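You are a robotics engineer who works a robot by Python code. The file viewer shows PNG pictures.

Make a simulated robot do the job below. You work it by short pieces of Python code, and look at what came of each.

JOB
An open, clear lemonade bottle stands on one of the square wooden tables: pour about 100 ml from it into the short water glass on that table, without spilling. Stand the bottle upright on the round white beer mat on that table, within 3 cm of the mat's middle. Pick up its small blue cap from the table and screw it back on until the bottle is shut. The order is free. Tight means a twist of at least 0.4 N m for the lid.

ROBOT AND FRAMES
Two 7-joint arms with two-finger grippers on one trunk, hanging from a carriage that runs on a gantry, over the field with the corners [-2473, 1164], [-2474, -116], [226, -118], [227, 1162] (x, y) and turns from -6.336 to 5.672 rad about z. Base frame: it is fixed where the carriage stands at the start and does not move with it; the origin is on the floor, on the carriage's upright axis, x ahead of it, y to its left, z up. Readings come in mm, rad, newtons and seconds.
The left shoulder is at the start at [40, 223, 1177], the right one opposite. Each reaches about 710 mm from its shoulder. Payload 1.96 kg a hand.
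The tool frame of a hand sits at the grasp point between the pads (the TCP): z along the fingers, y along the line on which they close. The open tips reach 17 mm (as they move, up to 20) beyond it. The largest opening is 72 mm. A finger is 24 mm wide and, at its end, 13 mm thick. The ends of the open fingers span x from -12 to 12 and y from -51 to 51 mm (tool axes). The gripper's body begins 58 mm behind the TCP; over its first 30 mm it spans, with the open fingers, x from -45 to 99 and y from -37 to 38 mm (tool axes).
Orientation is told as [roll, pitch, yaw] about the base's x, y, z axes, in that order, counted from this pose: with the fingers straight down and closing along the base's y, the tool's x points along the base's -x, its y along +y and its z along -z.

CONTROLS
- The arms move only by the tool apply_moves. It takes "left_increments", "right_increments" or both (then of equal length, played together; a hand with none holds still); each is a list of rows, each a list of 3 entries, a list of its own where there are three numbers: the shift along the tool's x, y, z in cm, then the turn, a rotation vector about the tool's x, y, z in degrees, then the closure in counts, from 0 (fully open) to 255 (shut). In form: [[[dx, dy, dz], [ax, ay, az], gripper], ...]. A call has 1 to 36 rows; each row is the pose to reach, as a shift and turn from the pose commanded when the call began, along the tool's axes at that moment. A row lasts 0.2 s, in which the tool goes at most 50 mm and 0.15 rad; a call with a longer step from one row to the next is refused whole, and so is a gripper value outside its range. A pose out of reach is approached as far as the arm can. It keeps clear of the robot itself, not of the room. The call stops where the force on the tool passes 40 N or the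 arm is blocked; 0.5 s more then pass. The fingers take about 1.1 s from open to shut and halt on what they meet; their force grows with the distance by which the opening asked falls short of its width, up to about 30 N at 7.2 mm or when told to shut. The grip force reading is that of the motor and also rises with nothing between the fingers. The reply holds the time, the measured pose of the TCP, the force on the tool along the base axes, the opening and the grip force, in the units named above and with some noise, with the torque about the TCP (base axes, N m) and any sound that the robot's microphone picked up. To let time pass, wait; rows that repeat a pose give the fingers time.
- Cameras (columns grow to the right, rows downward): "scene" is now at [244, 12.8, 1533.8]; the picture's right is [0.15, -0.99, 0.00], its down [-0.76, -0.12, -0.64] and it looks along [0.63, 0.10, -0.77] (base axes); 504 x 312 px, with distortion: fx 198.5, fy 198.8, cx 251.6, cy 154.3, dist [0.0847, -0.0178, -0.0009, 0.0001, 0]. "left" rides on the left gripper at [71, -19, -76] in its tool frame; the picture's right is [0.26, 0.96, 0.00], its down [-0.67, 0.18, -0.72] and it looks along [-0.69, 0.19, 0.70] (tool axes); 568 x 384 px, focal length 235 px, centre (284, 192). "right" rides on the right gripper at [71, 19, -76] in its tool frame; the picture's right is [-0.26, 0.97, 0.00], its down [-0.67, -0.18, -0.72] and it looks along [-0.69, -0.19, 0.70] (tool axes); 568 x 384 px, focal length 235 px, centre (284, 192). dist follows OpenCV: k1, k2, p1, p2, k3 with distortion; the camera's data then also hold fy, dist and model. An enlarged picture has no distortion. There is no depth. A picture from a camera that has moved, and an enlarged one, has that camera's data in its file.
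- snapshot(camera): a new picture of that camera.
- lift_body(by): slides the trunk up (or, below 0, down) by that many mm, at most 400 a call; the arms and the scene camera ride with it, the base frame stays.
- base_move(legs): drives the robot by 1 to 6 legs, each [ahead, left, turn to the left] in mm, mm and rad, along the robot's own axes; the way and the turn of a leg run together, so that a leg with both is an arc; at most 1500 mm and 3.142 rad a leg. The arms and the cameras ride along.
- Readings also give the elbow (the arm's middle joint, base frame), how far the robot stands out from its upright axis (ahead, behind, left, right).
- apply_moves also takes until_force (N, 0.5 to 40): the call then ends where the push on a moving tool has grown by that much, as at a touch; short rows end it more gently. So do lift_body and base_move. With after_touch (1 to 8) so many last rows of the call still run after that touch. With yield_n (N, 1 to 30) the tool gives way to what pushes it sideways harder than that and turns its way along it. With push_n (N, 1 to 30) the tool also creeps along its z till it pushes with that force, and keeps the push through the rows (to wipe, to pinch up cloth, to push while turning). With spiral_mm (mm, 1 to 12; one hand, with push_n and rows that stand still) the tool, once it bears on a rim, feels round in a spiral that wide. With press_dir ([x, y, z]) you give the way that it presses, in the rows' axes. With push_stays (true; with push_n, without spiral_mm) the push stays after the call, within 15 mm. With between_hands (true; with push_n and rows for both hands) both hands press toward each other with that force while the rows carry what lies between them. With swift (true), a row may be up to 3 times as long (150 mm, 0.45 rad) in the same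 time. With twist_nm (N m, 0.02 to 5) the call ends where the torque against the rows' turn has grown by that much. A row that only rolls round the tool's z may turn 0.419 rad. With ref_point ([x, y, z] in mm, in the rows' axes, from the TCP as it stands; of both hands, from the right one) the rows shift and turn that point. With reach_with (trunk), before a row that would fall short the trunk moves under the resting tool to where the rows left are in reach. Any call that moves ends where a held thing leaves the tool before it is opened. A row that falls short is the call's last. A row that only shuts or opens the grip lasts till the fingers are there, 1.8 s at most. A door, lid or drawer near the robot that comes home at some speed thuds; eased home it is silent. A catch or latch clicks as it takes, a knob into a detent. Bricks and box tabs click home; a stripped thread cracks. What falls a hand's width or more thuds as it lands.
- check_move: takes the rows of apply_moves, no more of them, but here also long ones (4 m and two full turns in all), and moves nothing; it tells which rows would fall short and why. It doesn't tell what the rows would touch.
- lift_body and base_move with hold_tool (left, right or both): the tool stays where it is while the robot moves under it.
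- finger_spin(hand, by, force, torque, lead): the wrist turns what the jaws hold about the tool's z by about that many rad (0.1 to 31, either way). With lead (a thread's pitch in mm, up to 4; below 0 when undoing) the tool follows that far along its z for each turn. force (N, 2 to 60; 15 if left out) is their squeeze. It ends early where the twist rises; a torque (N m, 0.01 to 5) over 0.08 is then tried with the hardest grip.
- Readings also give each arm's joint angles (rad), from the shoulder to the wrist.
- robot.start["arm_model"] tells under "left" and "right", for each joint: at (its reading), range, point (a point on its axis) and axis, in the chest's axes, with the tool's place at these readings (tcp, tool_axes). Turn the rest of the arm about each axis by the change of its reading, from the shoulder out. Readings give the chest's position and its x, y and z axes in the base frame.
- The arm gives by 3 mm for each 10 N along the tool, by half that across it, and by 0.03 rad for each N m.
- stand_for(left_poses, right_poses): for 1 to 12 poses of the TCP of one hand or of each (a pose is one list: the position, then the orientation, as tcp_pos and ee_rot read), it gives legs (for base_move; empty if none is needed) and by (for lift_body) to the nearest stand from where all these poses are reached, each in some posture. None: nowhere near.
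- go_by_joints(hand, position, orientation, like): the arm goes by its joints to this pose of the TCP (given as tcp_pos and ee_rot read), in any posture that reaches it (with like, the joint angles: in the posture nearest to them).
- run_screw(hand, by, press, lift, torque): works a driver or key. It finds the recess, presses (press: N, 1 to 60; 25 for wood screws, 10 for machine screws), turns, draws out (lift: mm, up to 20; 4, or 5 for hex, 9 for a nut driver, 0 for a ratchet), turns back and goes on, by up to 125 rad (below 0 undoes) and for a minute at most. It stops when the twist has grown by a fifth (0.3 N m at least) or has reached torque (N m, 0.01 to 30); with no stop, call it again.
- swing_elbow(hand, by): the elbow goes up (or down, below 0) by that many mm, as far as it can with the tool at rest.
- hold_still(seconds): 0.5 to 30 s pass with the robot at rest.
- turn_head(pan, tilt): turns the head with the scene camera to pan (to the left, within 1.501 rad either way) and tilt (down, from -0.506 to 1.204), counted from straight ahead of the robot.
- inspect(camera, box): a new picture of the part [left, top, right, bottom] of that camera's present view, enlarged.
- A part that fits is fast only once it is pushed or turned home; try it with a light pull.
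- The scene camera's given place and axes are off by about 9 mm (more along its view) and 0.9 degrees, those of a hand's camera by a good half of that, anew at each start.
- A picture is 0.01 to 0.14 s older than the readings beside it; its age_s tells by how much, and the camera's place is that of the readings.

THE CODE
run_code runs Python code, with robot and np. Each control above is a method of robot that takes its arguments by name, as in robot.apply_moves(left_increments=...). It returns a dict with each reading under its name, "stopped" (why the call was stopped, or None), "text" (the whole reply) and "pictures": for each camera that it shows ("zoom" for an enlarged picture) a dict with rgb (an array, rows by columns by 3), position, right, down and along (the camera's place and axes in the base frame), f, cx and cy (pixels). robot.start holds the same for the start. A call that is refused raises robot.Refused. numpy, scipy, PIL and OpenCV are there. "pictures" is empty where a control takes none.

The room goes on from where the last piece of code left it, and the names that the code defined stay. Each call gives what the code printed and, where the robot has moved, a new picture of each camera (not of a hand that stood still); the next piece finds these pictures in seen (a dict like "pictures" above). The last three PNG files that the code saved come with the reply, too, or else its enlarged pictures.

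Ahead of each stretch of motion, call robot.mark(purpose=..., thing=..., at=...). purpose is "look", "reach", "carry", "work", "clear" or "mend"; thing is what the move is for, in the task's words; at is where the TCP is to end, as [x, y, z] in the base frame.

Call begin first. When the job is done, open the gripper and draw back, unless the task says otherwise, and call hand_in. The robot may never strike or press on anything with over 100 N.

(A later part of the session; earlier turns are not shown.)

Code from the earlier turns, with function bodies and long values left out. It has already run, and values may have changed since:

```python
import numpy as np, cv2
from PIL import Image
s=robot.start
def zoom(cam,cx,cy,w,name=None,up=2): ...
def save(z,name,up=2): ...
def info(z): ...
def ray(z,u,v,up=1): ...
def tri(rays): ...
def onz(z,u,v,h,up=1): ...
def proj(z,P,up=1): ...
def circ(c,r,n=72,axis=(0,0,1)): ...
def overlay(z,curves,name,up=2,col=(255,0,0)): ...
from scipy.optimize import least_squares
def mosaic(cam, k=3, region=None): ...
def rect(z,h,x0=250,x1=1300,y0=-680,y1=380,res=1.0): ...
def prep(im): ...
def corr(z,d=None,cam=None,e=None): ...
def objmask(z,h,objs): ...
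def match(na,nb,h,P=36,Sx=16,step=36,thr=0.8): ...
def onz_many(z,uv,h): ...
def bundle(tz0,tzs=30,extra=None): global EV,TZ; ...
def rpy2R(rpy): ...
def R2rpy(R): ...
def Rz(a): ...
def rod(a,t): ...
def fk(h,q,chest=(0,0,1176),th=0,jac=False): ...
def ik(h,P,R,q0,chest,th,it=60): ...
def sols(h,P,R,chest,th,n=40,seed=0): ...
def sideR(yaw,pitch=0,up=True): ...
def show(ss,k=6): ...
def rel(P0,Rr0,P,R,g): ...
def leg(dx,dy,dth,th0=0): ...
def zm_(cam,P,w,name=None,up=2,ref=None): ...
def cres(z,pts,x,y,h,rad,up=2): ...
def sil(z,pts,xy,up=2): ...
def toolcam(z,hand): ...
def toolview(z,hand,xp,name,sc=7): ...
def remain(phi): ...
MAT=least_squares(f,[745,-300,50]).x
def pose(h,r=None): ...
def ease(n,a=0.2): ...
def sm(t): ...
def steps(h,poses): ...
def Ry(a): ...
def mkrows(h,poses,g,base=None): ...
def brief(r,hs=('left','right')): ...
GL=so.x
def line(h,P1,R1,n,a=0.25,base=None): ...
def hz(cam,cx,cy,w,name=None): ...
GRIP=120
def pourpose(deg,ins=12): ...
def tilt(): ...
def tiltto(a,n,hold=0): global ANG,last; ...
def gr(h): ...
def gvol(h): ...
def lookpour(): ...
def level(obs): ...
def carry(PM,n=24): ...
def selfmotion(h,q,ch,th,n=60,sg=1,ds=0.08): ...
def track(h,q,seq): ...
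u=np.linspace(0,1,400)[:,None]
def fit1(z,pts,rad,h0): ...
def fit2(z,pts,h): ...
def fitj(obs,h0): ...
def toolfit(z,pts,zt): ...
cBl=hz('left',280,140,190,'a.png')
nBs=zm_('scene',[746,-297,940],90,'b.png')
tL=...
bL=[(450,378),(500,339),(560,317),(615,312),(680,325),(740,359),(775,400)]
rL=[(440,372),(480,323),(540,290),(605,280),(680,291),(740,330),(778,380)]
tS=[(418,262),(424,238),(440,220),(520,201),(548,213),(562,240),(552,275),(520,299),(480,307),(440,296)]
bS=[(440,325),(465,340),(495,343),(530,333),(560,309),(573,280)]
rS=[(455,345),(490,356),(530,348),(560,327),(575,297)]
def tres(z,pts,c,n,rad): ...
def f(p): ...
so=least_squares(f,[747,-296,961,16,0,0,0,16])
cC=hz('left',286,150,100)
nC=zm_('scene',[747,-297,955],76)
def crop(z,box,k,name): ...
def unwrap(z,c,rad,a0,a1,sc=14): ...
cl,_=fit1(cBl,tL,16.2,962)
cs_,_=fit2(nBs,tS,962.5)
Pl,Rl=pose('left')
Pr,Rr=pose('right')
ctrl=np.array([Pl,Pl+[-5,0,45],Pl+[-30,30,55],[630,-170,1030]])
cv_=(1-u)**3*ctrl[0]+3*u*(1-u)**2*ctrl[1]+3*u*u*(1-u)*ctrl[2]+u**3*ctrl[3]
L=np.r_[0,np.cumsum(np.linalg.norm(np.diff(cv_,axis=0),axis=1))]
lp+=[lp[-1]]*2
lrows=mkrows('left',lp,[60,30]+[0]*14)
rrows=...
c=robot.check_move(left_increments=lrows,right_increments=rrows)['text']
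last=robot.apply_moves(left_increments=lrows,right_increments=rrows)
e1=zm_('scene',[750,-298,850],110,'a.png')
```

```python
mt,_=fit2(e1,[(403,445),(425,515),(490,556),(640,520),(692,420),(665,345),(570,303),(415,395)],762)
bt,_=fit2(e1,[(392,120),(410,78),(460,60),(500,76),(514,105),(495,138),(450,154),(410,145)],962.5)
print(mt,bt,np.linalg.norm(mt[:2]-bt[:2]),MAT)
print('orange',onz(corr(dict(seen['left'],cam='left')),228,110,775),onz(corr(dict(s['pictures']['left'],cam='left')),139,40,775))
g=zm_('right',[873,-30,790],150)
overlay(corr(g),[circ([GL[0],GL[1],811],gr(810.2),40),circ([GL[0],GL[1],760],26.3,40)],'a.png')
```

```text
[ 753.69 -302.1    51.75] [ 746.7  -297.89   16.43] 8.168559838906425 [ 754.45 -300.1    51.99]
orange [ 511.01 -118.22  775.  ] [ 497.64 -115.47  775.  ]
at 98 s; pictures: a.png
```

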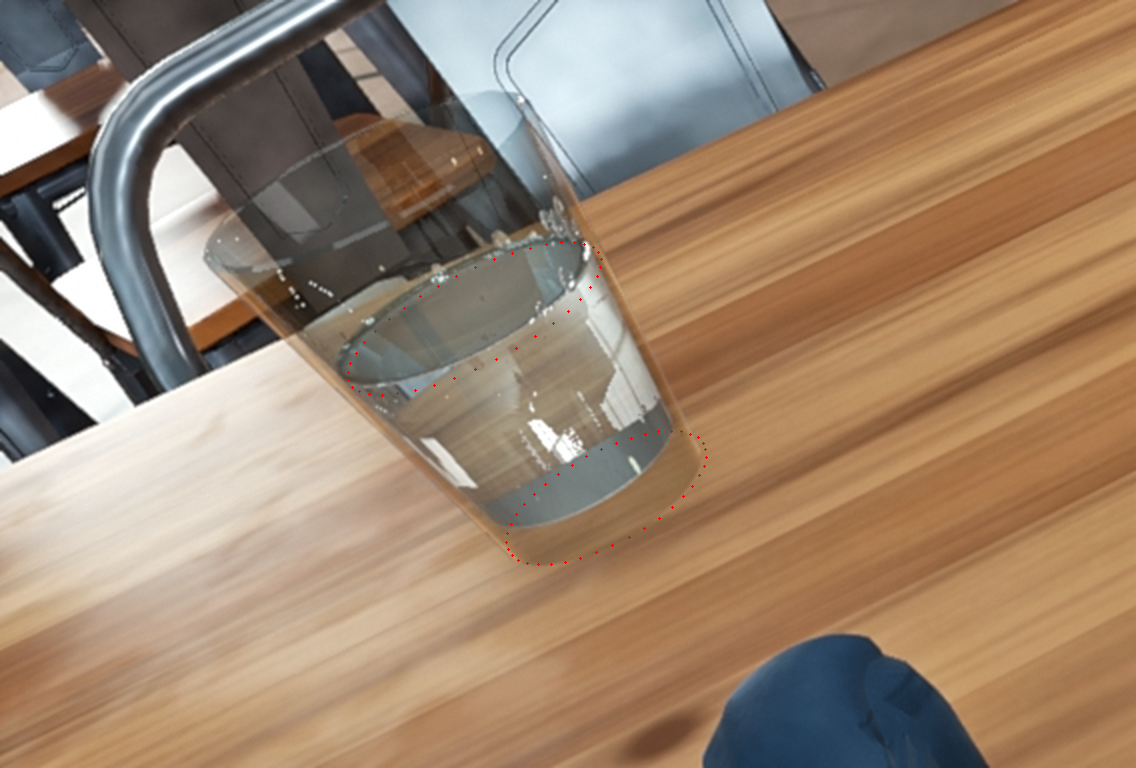

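Request:
hand_in()

```text
Handed in.
```

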